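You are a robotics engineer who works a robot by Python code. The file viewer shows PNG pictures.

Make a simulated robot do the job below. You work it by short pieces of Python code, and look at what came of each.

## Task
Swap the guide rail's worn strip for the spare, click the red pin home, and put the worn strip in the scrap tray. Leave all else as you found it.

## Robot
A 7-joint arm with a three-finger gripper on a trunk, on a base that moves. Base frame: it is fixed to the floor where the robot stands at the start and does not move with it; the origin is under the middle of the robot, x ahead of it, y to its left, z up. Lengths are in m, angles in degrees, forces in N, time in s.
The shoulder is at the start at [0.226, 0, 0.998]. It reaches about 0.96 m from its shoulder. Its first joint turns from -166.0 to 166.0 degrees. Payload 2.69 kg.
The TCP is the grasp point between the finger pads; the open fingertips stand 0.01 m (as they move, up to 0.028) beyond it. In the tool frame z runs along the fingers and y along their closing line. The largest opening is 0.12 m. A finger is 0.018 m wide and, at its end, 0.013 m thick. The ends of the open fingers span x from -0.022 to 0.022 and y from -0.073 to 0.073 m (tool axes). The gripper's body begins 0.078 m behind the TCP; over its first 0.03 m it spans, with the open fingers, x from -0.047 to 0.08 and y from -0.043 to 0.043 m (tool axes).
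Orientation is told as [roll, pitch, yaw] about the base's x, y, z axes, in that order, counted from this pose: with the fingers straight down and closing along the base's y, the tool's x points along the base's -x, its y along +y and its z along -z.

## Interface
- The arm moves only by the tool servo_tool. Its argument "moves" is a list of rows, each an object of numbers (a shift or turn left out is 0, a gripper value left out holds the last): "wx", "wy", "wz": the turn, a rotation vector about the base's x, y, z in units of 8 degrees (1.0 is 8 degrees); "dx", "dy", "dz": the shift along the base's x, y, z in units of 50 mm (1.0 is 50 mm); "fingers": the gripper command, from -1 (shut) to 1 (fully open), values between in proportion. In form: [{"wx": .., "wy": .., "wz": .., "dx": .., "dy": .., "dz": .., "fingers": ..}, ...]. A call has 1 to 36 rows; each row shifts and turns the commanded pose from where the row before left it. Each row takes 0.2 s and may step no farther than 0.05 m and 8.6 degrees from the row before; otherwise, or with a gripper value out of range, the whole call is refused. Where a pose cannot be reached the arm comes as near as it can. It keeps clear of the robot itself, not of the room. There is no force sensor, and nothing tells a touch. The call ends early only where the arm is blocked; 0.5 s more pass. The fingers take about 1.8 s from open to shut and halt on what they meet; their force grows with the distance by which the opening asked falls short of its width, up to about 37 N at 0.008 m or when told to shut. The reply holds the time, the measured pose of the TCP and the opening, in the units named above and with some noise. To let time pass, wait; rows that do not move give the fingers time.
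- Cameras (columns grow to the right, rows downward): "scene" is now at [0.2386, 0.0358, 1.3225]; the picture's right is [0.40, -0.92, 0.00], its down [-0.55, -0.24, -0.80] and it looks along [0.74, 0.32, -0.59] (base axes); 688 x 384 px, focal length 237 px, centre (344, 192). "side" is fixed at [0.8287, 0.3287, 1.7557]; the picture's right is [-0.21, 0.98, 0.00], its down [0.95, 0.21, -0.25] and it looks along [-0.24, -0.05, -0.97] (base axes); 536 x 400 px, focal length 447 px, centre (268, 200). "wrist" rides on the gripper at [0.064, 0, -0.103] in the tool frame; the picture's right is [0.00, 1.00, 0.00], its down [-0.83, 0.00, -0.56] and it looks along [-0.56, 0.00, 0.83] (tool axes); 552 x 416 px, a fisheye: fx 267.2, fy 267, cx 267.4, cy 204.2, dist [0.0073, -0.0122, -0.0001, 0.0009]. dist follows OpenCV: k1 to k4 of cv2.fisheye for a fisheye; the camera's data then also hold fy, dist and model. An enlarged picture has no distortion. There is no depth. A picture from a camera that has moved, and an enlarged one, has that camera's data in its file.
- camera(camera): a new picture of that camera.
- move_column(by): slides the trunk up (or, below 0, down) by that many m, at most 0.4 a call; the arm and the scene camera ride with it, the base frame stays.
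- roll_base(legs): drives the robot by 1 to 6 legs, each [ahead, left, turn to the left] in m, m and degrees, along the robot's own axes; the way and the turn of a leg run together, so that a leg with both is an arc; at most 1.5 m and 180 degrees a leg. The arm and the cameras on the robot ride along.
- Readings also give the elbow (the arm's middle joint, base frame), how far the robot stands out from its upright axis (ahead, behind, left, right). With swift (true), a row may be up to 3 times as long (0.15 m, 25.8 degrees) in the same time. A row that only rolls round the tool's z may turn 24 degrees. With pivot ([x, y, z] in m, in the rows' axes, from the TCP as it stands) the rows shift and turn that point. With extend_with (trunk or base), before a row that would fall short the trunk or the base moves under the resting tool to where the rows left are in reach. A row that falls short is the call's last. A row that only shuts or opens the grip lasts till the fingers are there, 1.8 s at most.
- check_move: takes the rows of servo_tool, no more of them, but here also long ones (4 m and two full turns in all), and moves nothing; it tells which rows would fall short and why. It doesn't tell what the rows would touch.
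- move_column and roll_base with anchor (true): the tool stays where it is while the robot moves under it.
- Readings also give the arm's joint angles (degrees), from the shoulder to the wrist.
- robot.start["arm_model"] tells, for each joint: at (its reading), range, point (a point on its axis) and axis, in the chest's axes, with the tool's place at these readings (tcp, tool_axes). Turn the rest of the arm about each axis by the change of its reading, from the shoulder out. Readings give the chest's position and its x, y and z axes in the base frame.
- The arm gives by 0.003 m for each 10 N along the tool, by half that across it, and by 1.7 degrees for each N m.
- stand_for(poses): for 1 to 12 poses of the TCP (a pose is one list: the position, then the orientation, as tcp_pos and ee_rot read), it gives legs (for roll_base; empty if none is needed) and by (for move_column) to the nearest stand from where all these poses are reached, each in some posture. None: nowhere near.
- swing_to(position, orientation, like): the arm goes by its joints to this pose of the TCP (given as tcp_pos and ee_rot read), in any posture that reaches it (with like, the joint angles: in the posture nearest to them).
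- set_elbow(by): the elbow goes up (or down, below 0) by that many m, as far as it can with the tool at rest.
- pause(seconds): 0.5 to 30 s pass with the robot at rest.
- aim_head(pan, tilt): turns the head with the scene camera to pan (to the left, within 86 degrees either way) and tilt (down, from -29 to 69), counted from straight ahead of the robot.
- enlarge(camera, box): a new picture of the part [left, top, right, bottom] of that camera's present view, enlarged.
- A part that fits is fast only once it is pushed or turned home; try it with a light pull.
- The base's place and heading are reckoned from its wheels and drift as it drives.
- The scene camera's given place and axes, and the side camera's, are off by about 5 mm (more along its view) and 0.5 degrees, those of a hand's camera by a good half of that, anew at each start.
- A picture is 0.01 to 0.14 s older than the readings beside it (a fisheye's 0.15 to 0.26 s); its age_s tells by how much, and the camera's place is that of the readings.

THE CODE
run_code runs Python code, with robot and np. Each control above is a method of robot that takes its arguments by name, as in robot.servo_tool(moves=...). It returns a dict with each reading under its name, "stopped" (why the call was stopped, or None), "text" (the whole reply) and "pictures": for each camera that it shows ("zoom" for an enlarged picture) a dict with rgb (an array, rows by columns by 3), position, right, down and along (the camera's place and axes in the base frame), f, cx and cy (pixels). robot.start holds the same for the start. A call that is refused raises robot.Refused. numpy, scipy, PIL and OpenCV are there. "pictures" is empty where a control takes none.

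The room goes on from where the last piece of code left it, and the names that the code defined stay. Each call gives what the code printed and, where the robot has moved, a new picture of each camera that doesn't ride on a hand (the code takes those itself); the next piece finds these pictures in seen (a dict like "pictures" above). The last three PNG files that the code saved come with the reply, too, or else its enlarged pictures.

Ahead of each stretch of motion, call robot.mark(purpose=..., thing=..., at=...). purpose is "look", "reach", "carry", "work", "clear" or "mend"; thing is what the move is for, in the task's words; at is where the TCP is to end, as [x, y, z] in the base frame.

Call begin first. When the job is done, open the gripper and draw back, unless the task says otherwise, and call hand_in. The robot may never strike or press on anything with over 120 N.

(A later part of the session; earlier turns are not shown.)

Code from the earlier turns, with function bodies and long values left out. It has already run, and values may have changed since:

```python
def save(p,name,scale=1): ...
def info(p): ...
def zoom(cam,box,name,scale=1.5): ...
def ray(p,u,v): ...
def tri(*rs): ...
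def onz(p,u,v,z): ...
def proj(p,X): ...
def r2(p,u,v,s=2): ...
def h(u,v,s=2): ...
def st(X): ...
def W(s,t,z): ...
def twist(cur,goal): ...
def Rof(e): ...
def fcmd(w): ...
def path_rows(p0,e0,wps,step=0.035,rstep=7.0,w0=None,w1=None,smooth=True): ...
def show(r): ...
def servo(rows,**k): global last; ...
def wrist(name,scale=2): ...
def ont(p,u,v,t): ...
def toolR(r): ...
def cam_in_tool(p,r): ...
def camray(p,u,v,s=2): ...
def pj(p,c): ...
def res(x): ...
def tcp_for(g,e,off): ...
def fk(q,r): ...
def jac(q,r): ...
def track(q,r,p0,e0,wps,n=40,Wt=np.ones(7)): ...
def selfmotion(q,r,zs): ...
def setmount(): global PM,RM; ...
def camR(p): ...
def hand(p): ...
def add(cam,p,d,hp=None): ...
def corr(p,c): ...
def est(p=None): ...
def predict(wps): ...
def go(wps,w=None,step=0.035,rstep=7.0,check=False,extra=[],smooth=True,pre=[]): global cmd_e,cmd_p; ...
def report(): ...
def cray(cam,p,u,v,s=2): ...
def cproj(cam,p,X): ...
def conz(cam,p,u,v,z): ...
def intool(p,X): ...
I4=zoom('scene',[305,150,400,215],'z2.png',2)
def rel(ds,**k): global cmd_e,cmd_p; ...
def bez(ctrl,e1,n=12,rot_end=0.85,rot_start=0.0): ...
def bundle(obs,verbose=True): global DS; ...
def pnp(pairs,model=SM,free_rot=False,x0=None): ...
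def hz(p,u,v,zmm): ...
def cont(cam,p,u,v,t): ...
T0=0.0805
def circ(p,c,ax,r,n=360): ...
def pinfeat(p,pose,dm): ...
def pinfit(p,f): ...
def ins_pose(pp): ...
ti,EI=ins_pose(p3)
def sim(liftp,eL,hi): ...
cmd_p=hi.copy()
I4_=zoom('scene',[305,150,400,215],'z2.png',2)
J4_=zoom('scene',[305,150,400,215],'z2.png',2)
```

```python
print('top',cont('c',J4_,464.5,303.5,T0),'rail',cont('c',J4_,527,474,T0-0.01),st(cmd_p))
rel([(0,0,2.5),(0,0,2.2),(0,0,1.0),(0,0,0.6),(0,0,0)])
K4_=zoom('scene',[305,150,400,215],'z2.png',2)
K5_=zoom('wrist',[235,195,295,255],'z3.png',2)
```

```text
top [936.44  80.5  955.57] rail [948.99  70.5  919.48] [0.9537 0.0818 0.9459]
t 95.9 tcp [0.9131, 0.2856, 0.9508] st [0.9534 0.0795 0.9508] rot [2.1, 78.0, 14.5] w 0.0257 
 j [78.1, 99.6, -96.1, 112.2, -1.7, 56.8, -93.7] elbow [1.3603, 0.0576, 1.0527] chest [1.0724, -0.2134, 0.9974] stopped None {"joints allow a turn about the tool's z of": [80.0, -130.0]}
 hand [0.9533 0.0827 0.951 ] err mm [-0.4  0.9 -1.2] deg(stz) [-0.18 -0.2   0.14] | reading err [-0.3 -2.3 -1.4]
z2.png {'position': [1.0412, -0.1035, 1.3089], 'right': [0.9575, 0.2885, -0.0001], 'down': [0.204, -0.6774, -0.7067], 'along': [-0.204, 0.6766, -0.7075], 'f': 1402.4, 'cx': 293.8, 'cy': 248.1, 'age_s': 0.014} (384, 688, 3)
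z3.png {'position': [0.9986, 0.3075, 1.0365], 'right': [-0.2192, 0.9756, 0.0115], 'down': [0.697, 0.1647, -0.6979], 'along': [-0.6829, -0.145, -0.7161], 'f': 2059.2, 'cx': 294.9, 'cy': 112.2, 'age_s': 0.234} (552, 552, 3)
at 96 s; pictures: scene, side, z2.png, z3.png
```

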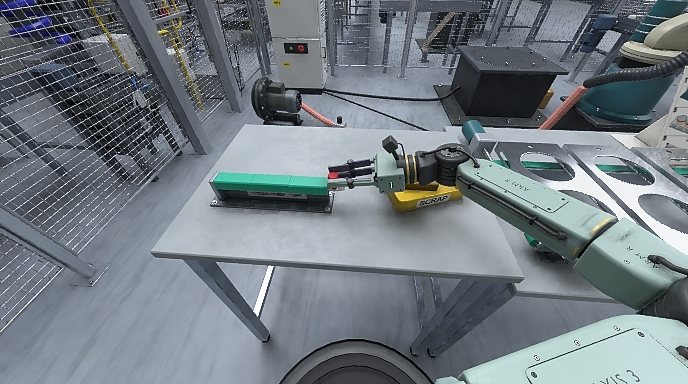

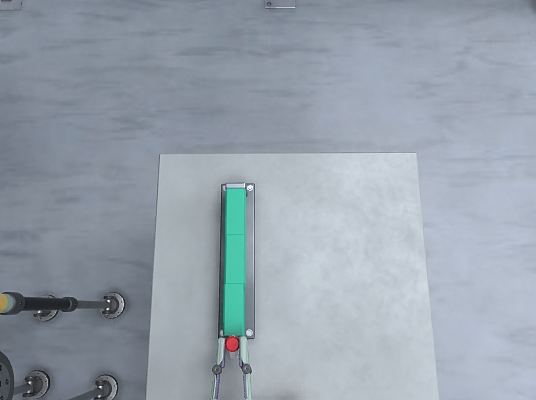

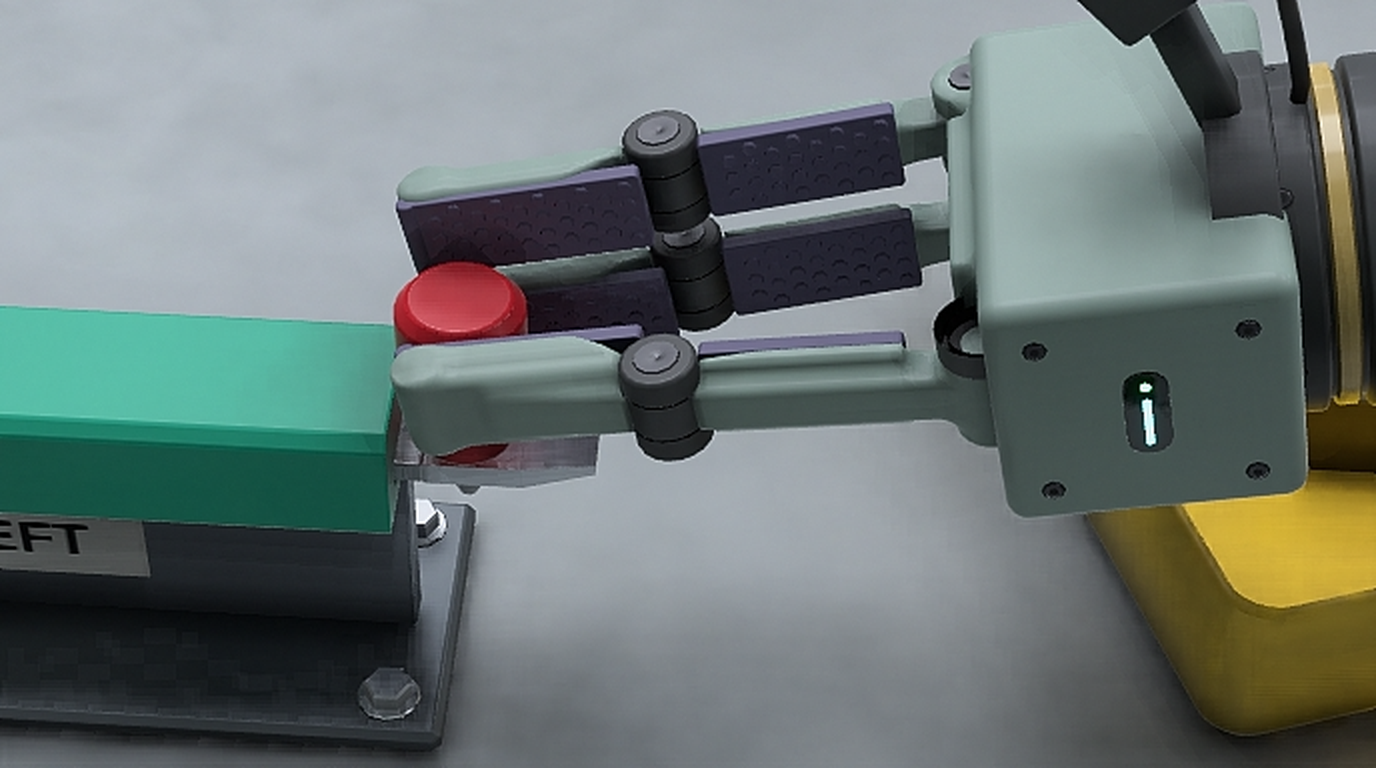

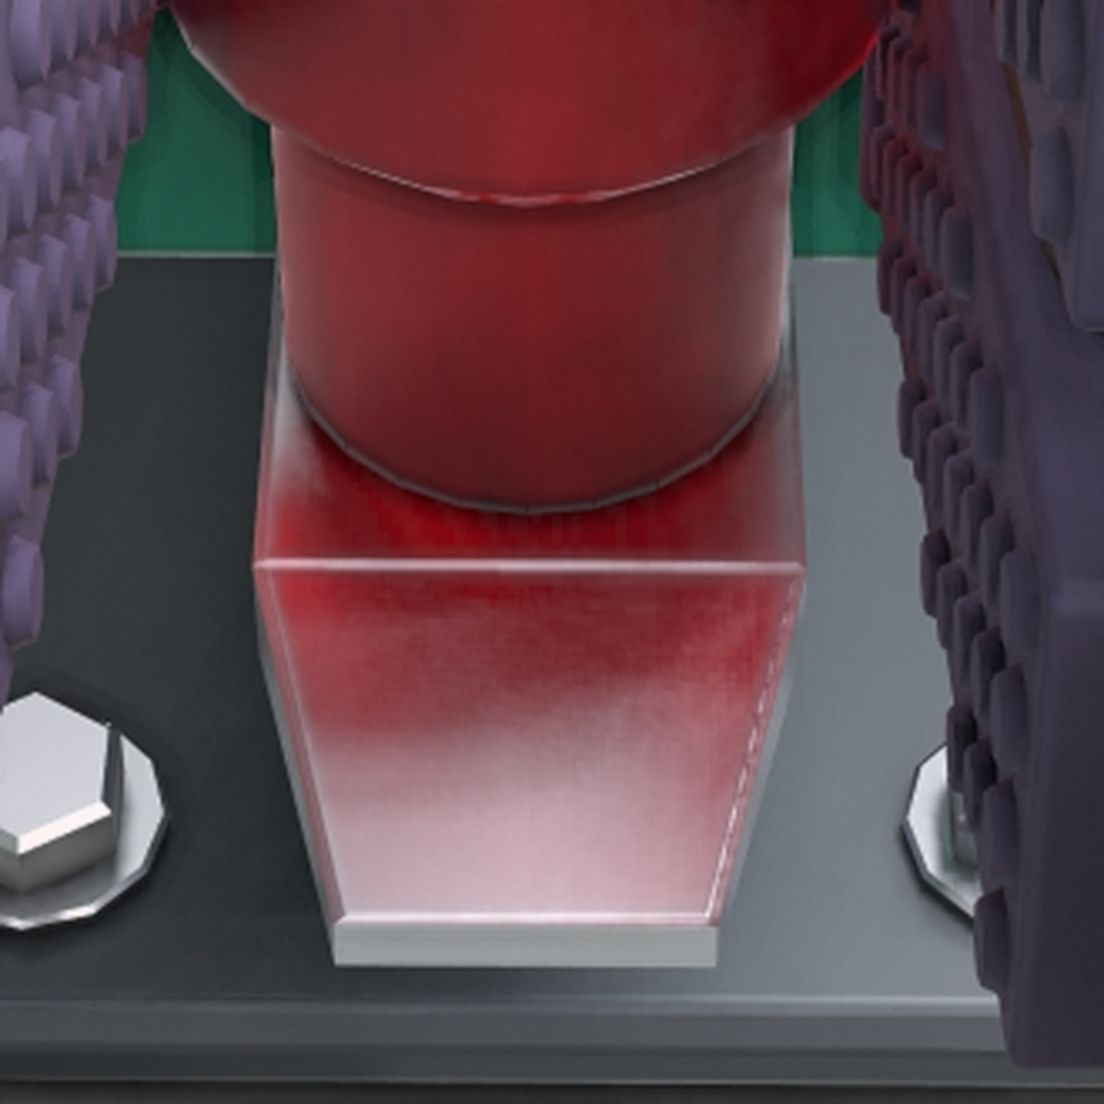

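```python
print('top',cont('c',K4_,460.5,302,T0),'rail',cont('c',K4_,526,473.5,T0-0.01),st(cmd_p))
rel([(0,0,0.6),(0,0,0),(0,0,0)])
L4_=zoom('scene',[318,165,358,205],'z2.png',2)
L5_=zoom('wrist',[235,195,295,255],'z3.png',2)
```

```text
top [935.93  80.5  955.56] rail [949.02  70.5  919.3 ] [0.9537 0.0818 0.9522]
t 96.6 tcp [0.913, 0.2856, 0.951] st [0.9533 0.0796 0.951 ] rot [1.7, 77.7, 14.3] w 0.0257 
 j [78.1, 99.7, -96.1, 112.2, -1.7, 56.8, -93.6] elbow [1.3632, 0.0588, 1.0547] chest [1.0723, -0.2132, 0.9974] stopped None {"joints allow a turn about the tool's z of": [80.0, -130.0]}
 hand [0.9538 0.0813 0.9512] err mm [ 0.1 -0.5 -1.6] deg(stz) [-0.21 -0.36  0.13] | reading err [-0.4 -2.3 -1.8]
z2.png {'position': [1.0409, -0.1032, 1.3089], 'right': [0.9574, 0.2886, -0.0001], 'down': [0.2042, -0.6776, -0.7065], 'along': [-0.204, 0.6764, -0.7077], 'f': 2278.9, 'cx': 401.6, 'cy': 259.2, 'age_s': 0.046} (384, 688, 3)
z3.png {'position': [0.9991, 0.3062, 1.0369], 'right': [-0.219, 0.9756, 0.0109], 'down': [0.699, 0.1646, -0.6959], 'along': [-0.6808, -0.1448, -0.718], 'f': 2059.2, 'cx': 294.9, 'cy': 112.2, 'age_s': 0.233} (552, 552, 3)
at 97 s; pictures: scene, side, z2.png, z3.png
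```

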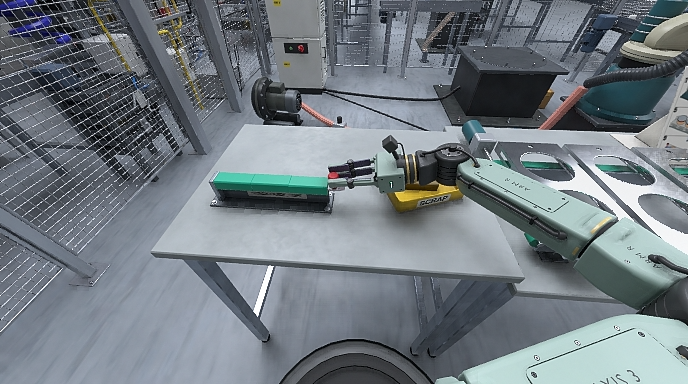

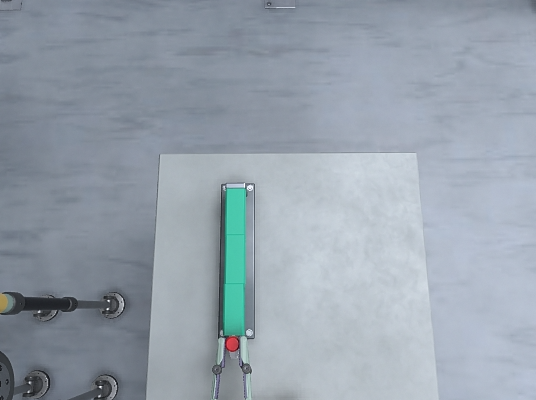

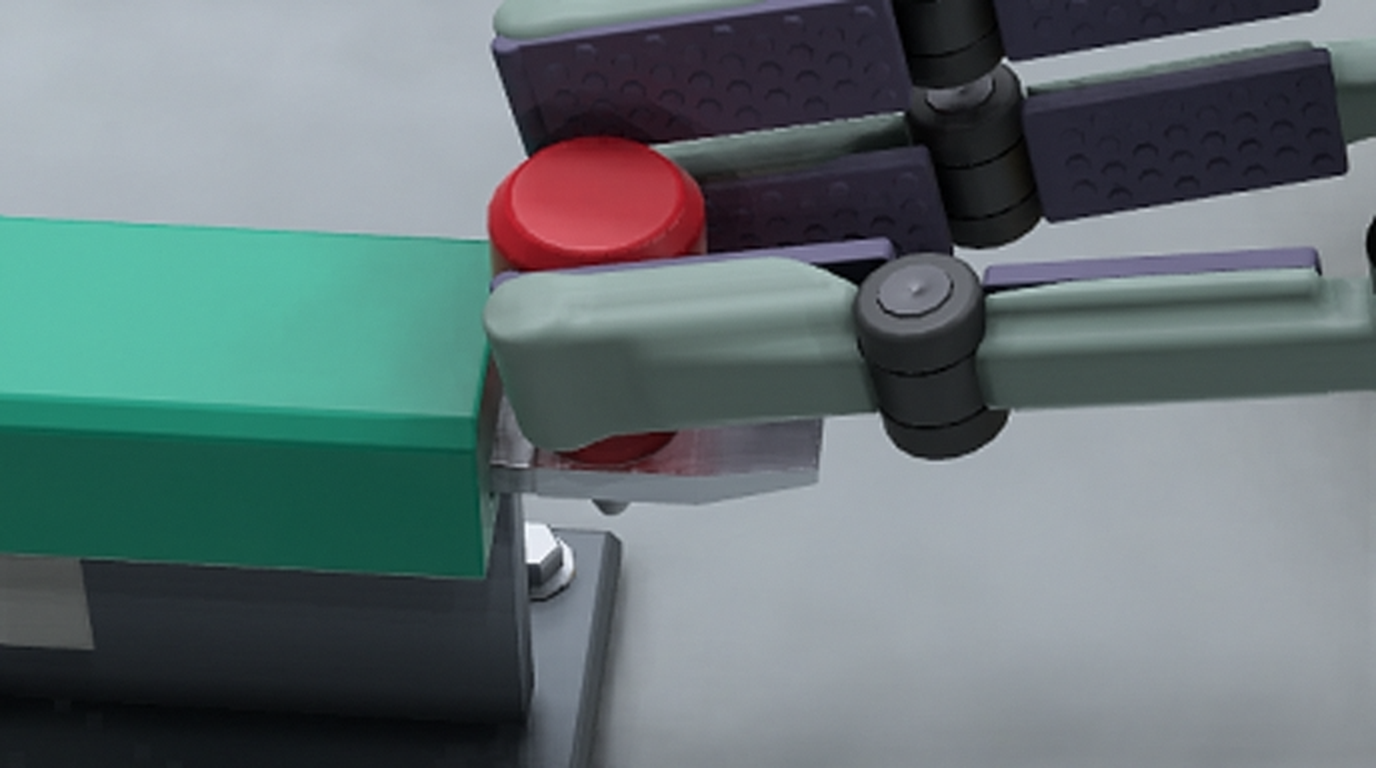

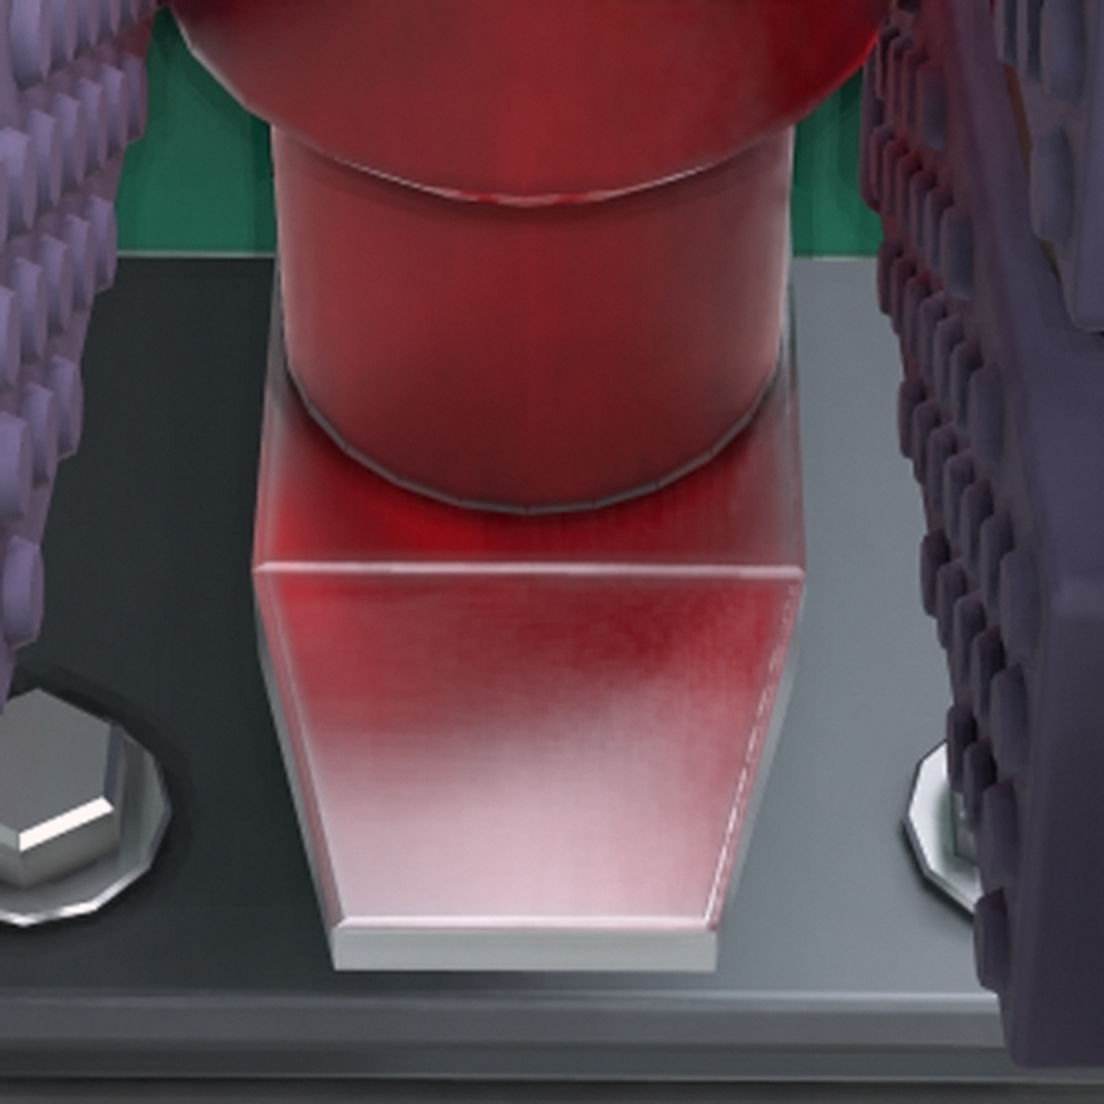

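```python
end=cmd_p+W(0.05,0,0.12)
robot.mark(purpose='clear',thing='red pin',at=end.tolist())
rel([(0,0,-2.3),(0,0,0,0.05)])
wps=bez([cmd_p+W(0.04,0,0.015),end],EI,n=8)
predict(wps)
go(wps,w=0.12,step=0.025)
M4_=zoom('scene',[305,160,362,215],'z1.png',2)
M5_=zoom('scene',[200,140,480,230],'z2.png',2)
M6_=zoom('side',[170,170,370,400],'z3.png',2)
```

```text
t 97.5 tcp [0.9129, 0.2857, 0.9503] st [0.9532 0.0797 0.9503] rot [1.6, 78.5, 14.2] w 0.05 
 j [78.0, 99.2, -96.2, 112.0, -1.7, 56.9, -93.8] elbow [1.3633, 0.0579, 1.0532] chest [1.0723, -0.2136, 0.9976] stopped None {"joints allow a turn about the tool's z of": [80.0, -130.0]}
 hand [0.952  0.0822 0.9505] err mm [-1.7  0.4  0. ] deg(stz) [-0.16  0.06  0.17] | reading err [-0.4 -2.1 -0.2]
pred end q [ 82. 108. -85. 104.   5.  68. -86.] elbow [ 1.337  -0.2656  1.1089] min elbow z 1.051 q max [ 82. 108. -85. 112.   5.  68. -86.] q min [ 78.  99. -96. 104.  -2.  57. -94.]
t 99.5 tcp [0.9608, 0.2981, 1.0723] st [1.0027 0.0813 1.0723] rot [3.9, 77.8, 16.2] w 0.1196 
 j [82.3, 107.8, -85.7, 104.6, 5.5, 68.2, -86.4] elbow [1.3617, 0.0334, 1.1133] chest [1.072, -0.2131, 1.0002] stopped None {"joints allow a turn about the tool's z of": [20.0, -140.0]}
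 hand [1.0021 0.0807 1.0732] err mm [-1.6 -1.1  0.4] deg(stz) [ 0.22 -0.25  0.03] | reading err [-1.  -0.5 -0.5]
z1.png {'position': [1.041, -0.1038, 1.3117], 'right': [0.9575, 0.2886, 0.0001], 'down': [0.2042, -0.6772, -0.7069], 'along': [-0.204, 0.6769, -0.7073], 'f': 1657.4, 'cx': 417.3, 'cy': 223.4, 'age_s': 0.04} (384, 688, 3)
z2.png {'position': [1.041, -0.1038, 1.3117], 'right': [0.9575, 0.2886, 0.0001], 'down': [0.2042, -0.6772, -0.7069], 'along': [-0.204, 0.6769, -0.7073], 'f': 583.3, 'cx': 353.8, 'cy': 209.2, 'age_s': 0.04} (384, 688, 3)
z3.png {'position': [0.8287, 0.3287, 1.7557], 'right': [-0.2128, 0.9771, 0.0], 'down': [0.947, 0.2063, -0.2461], 'along': [-0.2405, -0.0524, -0.9692], 'f': 777.9, 'cx': 264.5, 'cy': 52.2, 'age_s': 0.04} (400, 536, 3)
at 100 s; pictures: scene, side, z1.png, z2.png, z3.png
```

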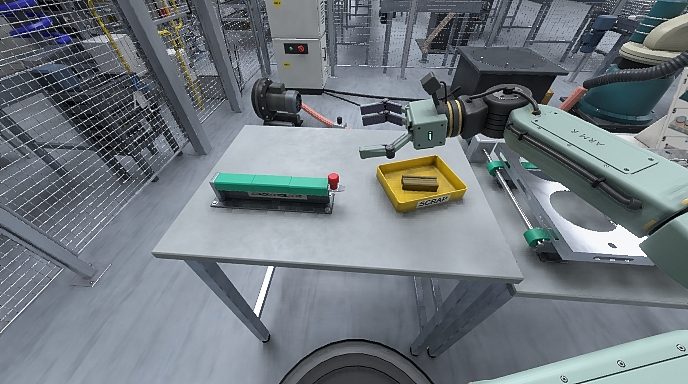

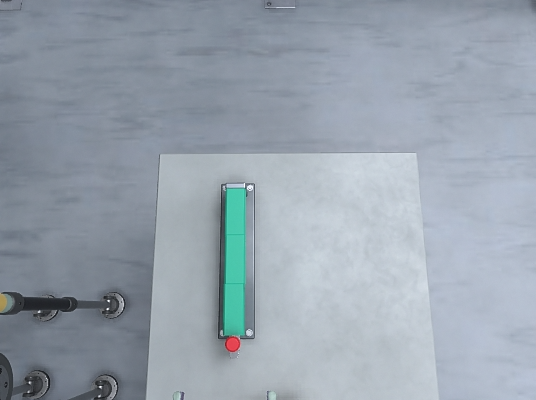

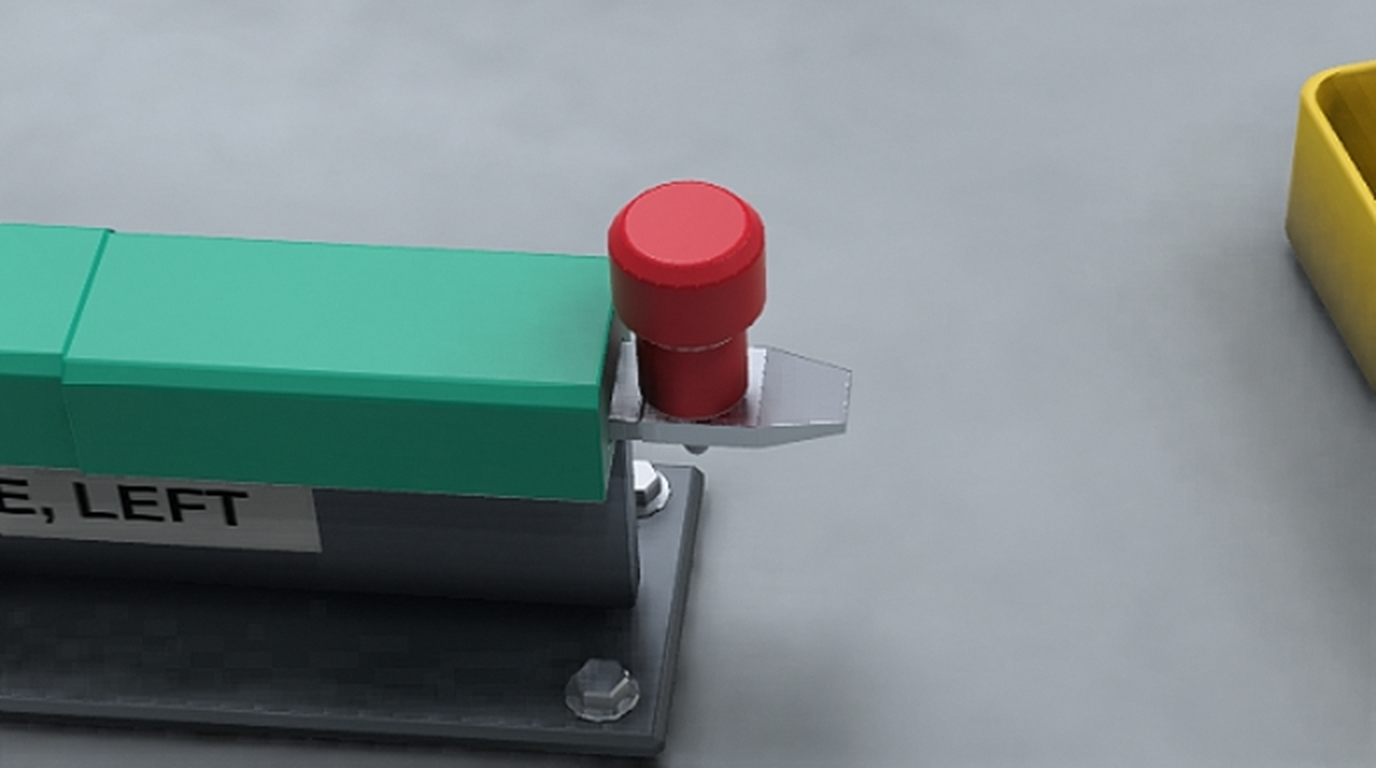

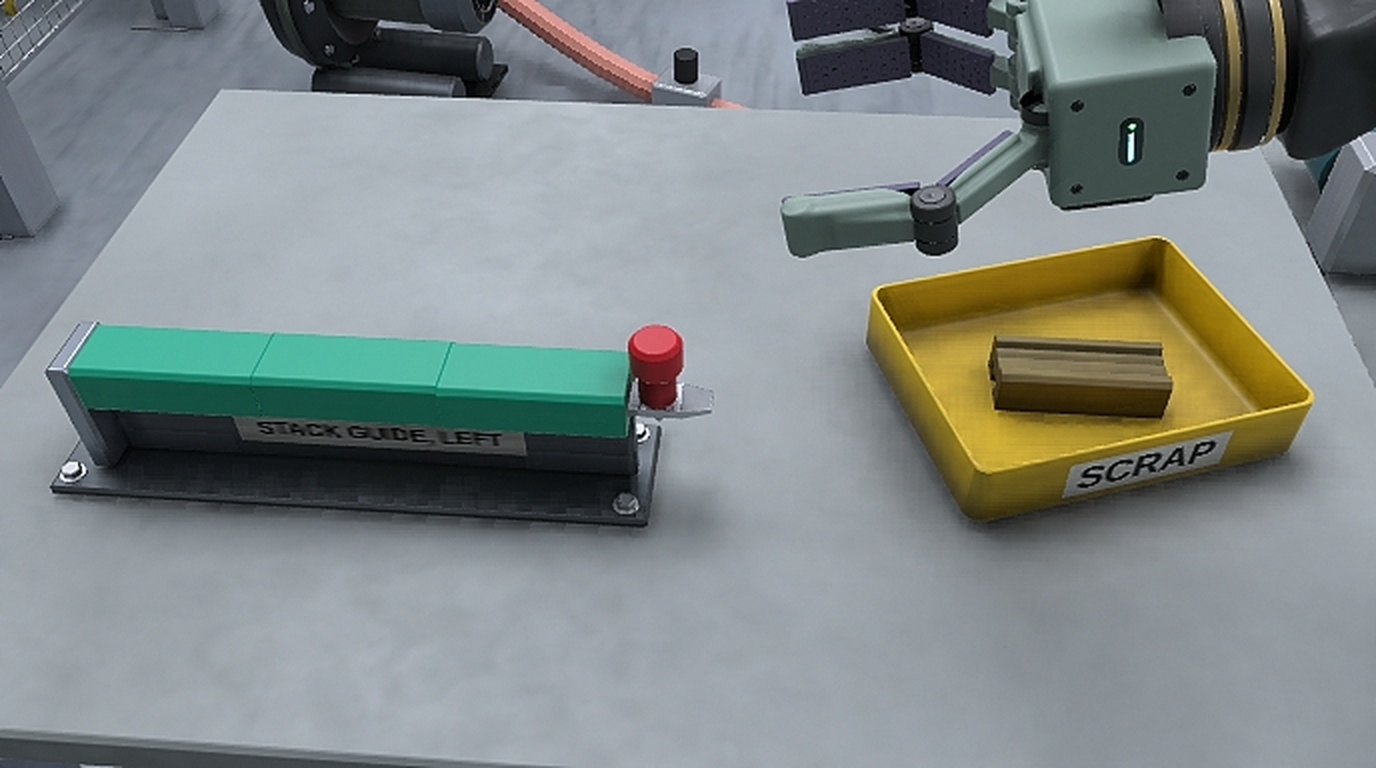

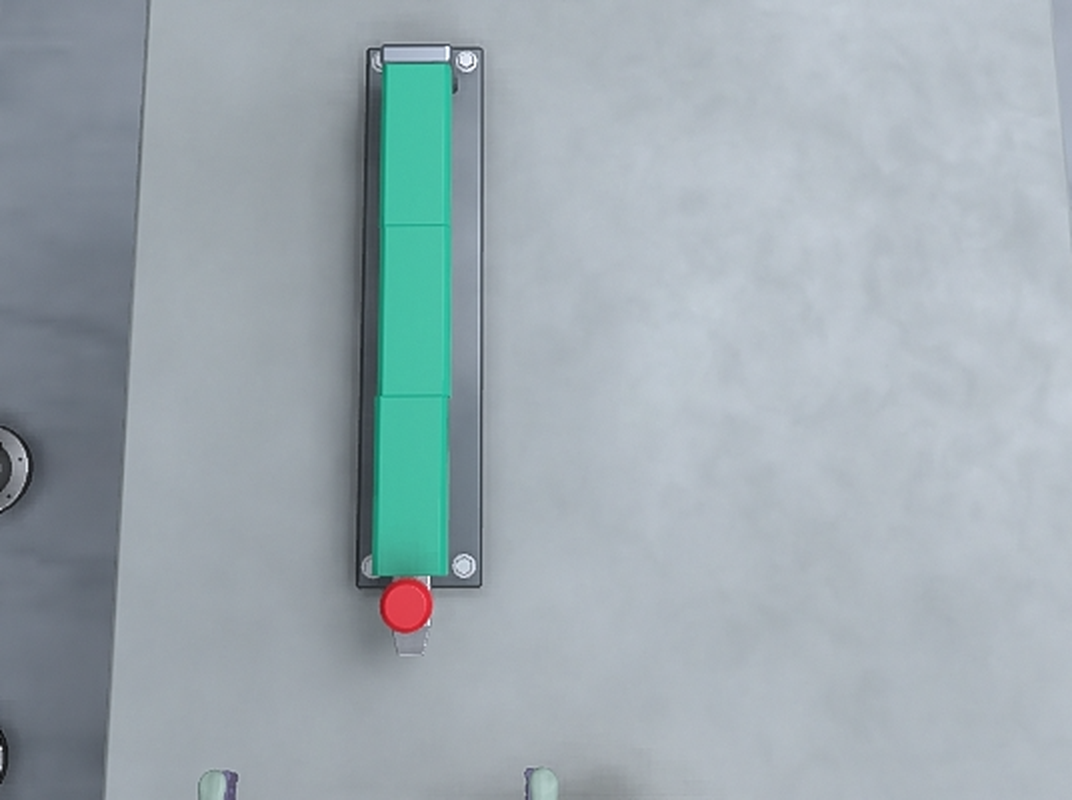

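Request:
hand_in()

```text
Handed in.
```

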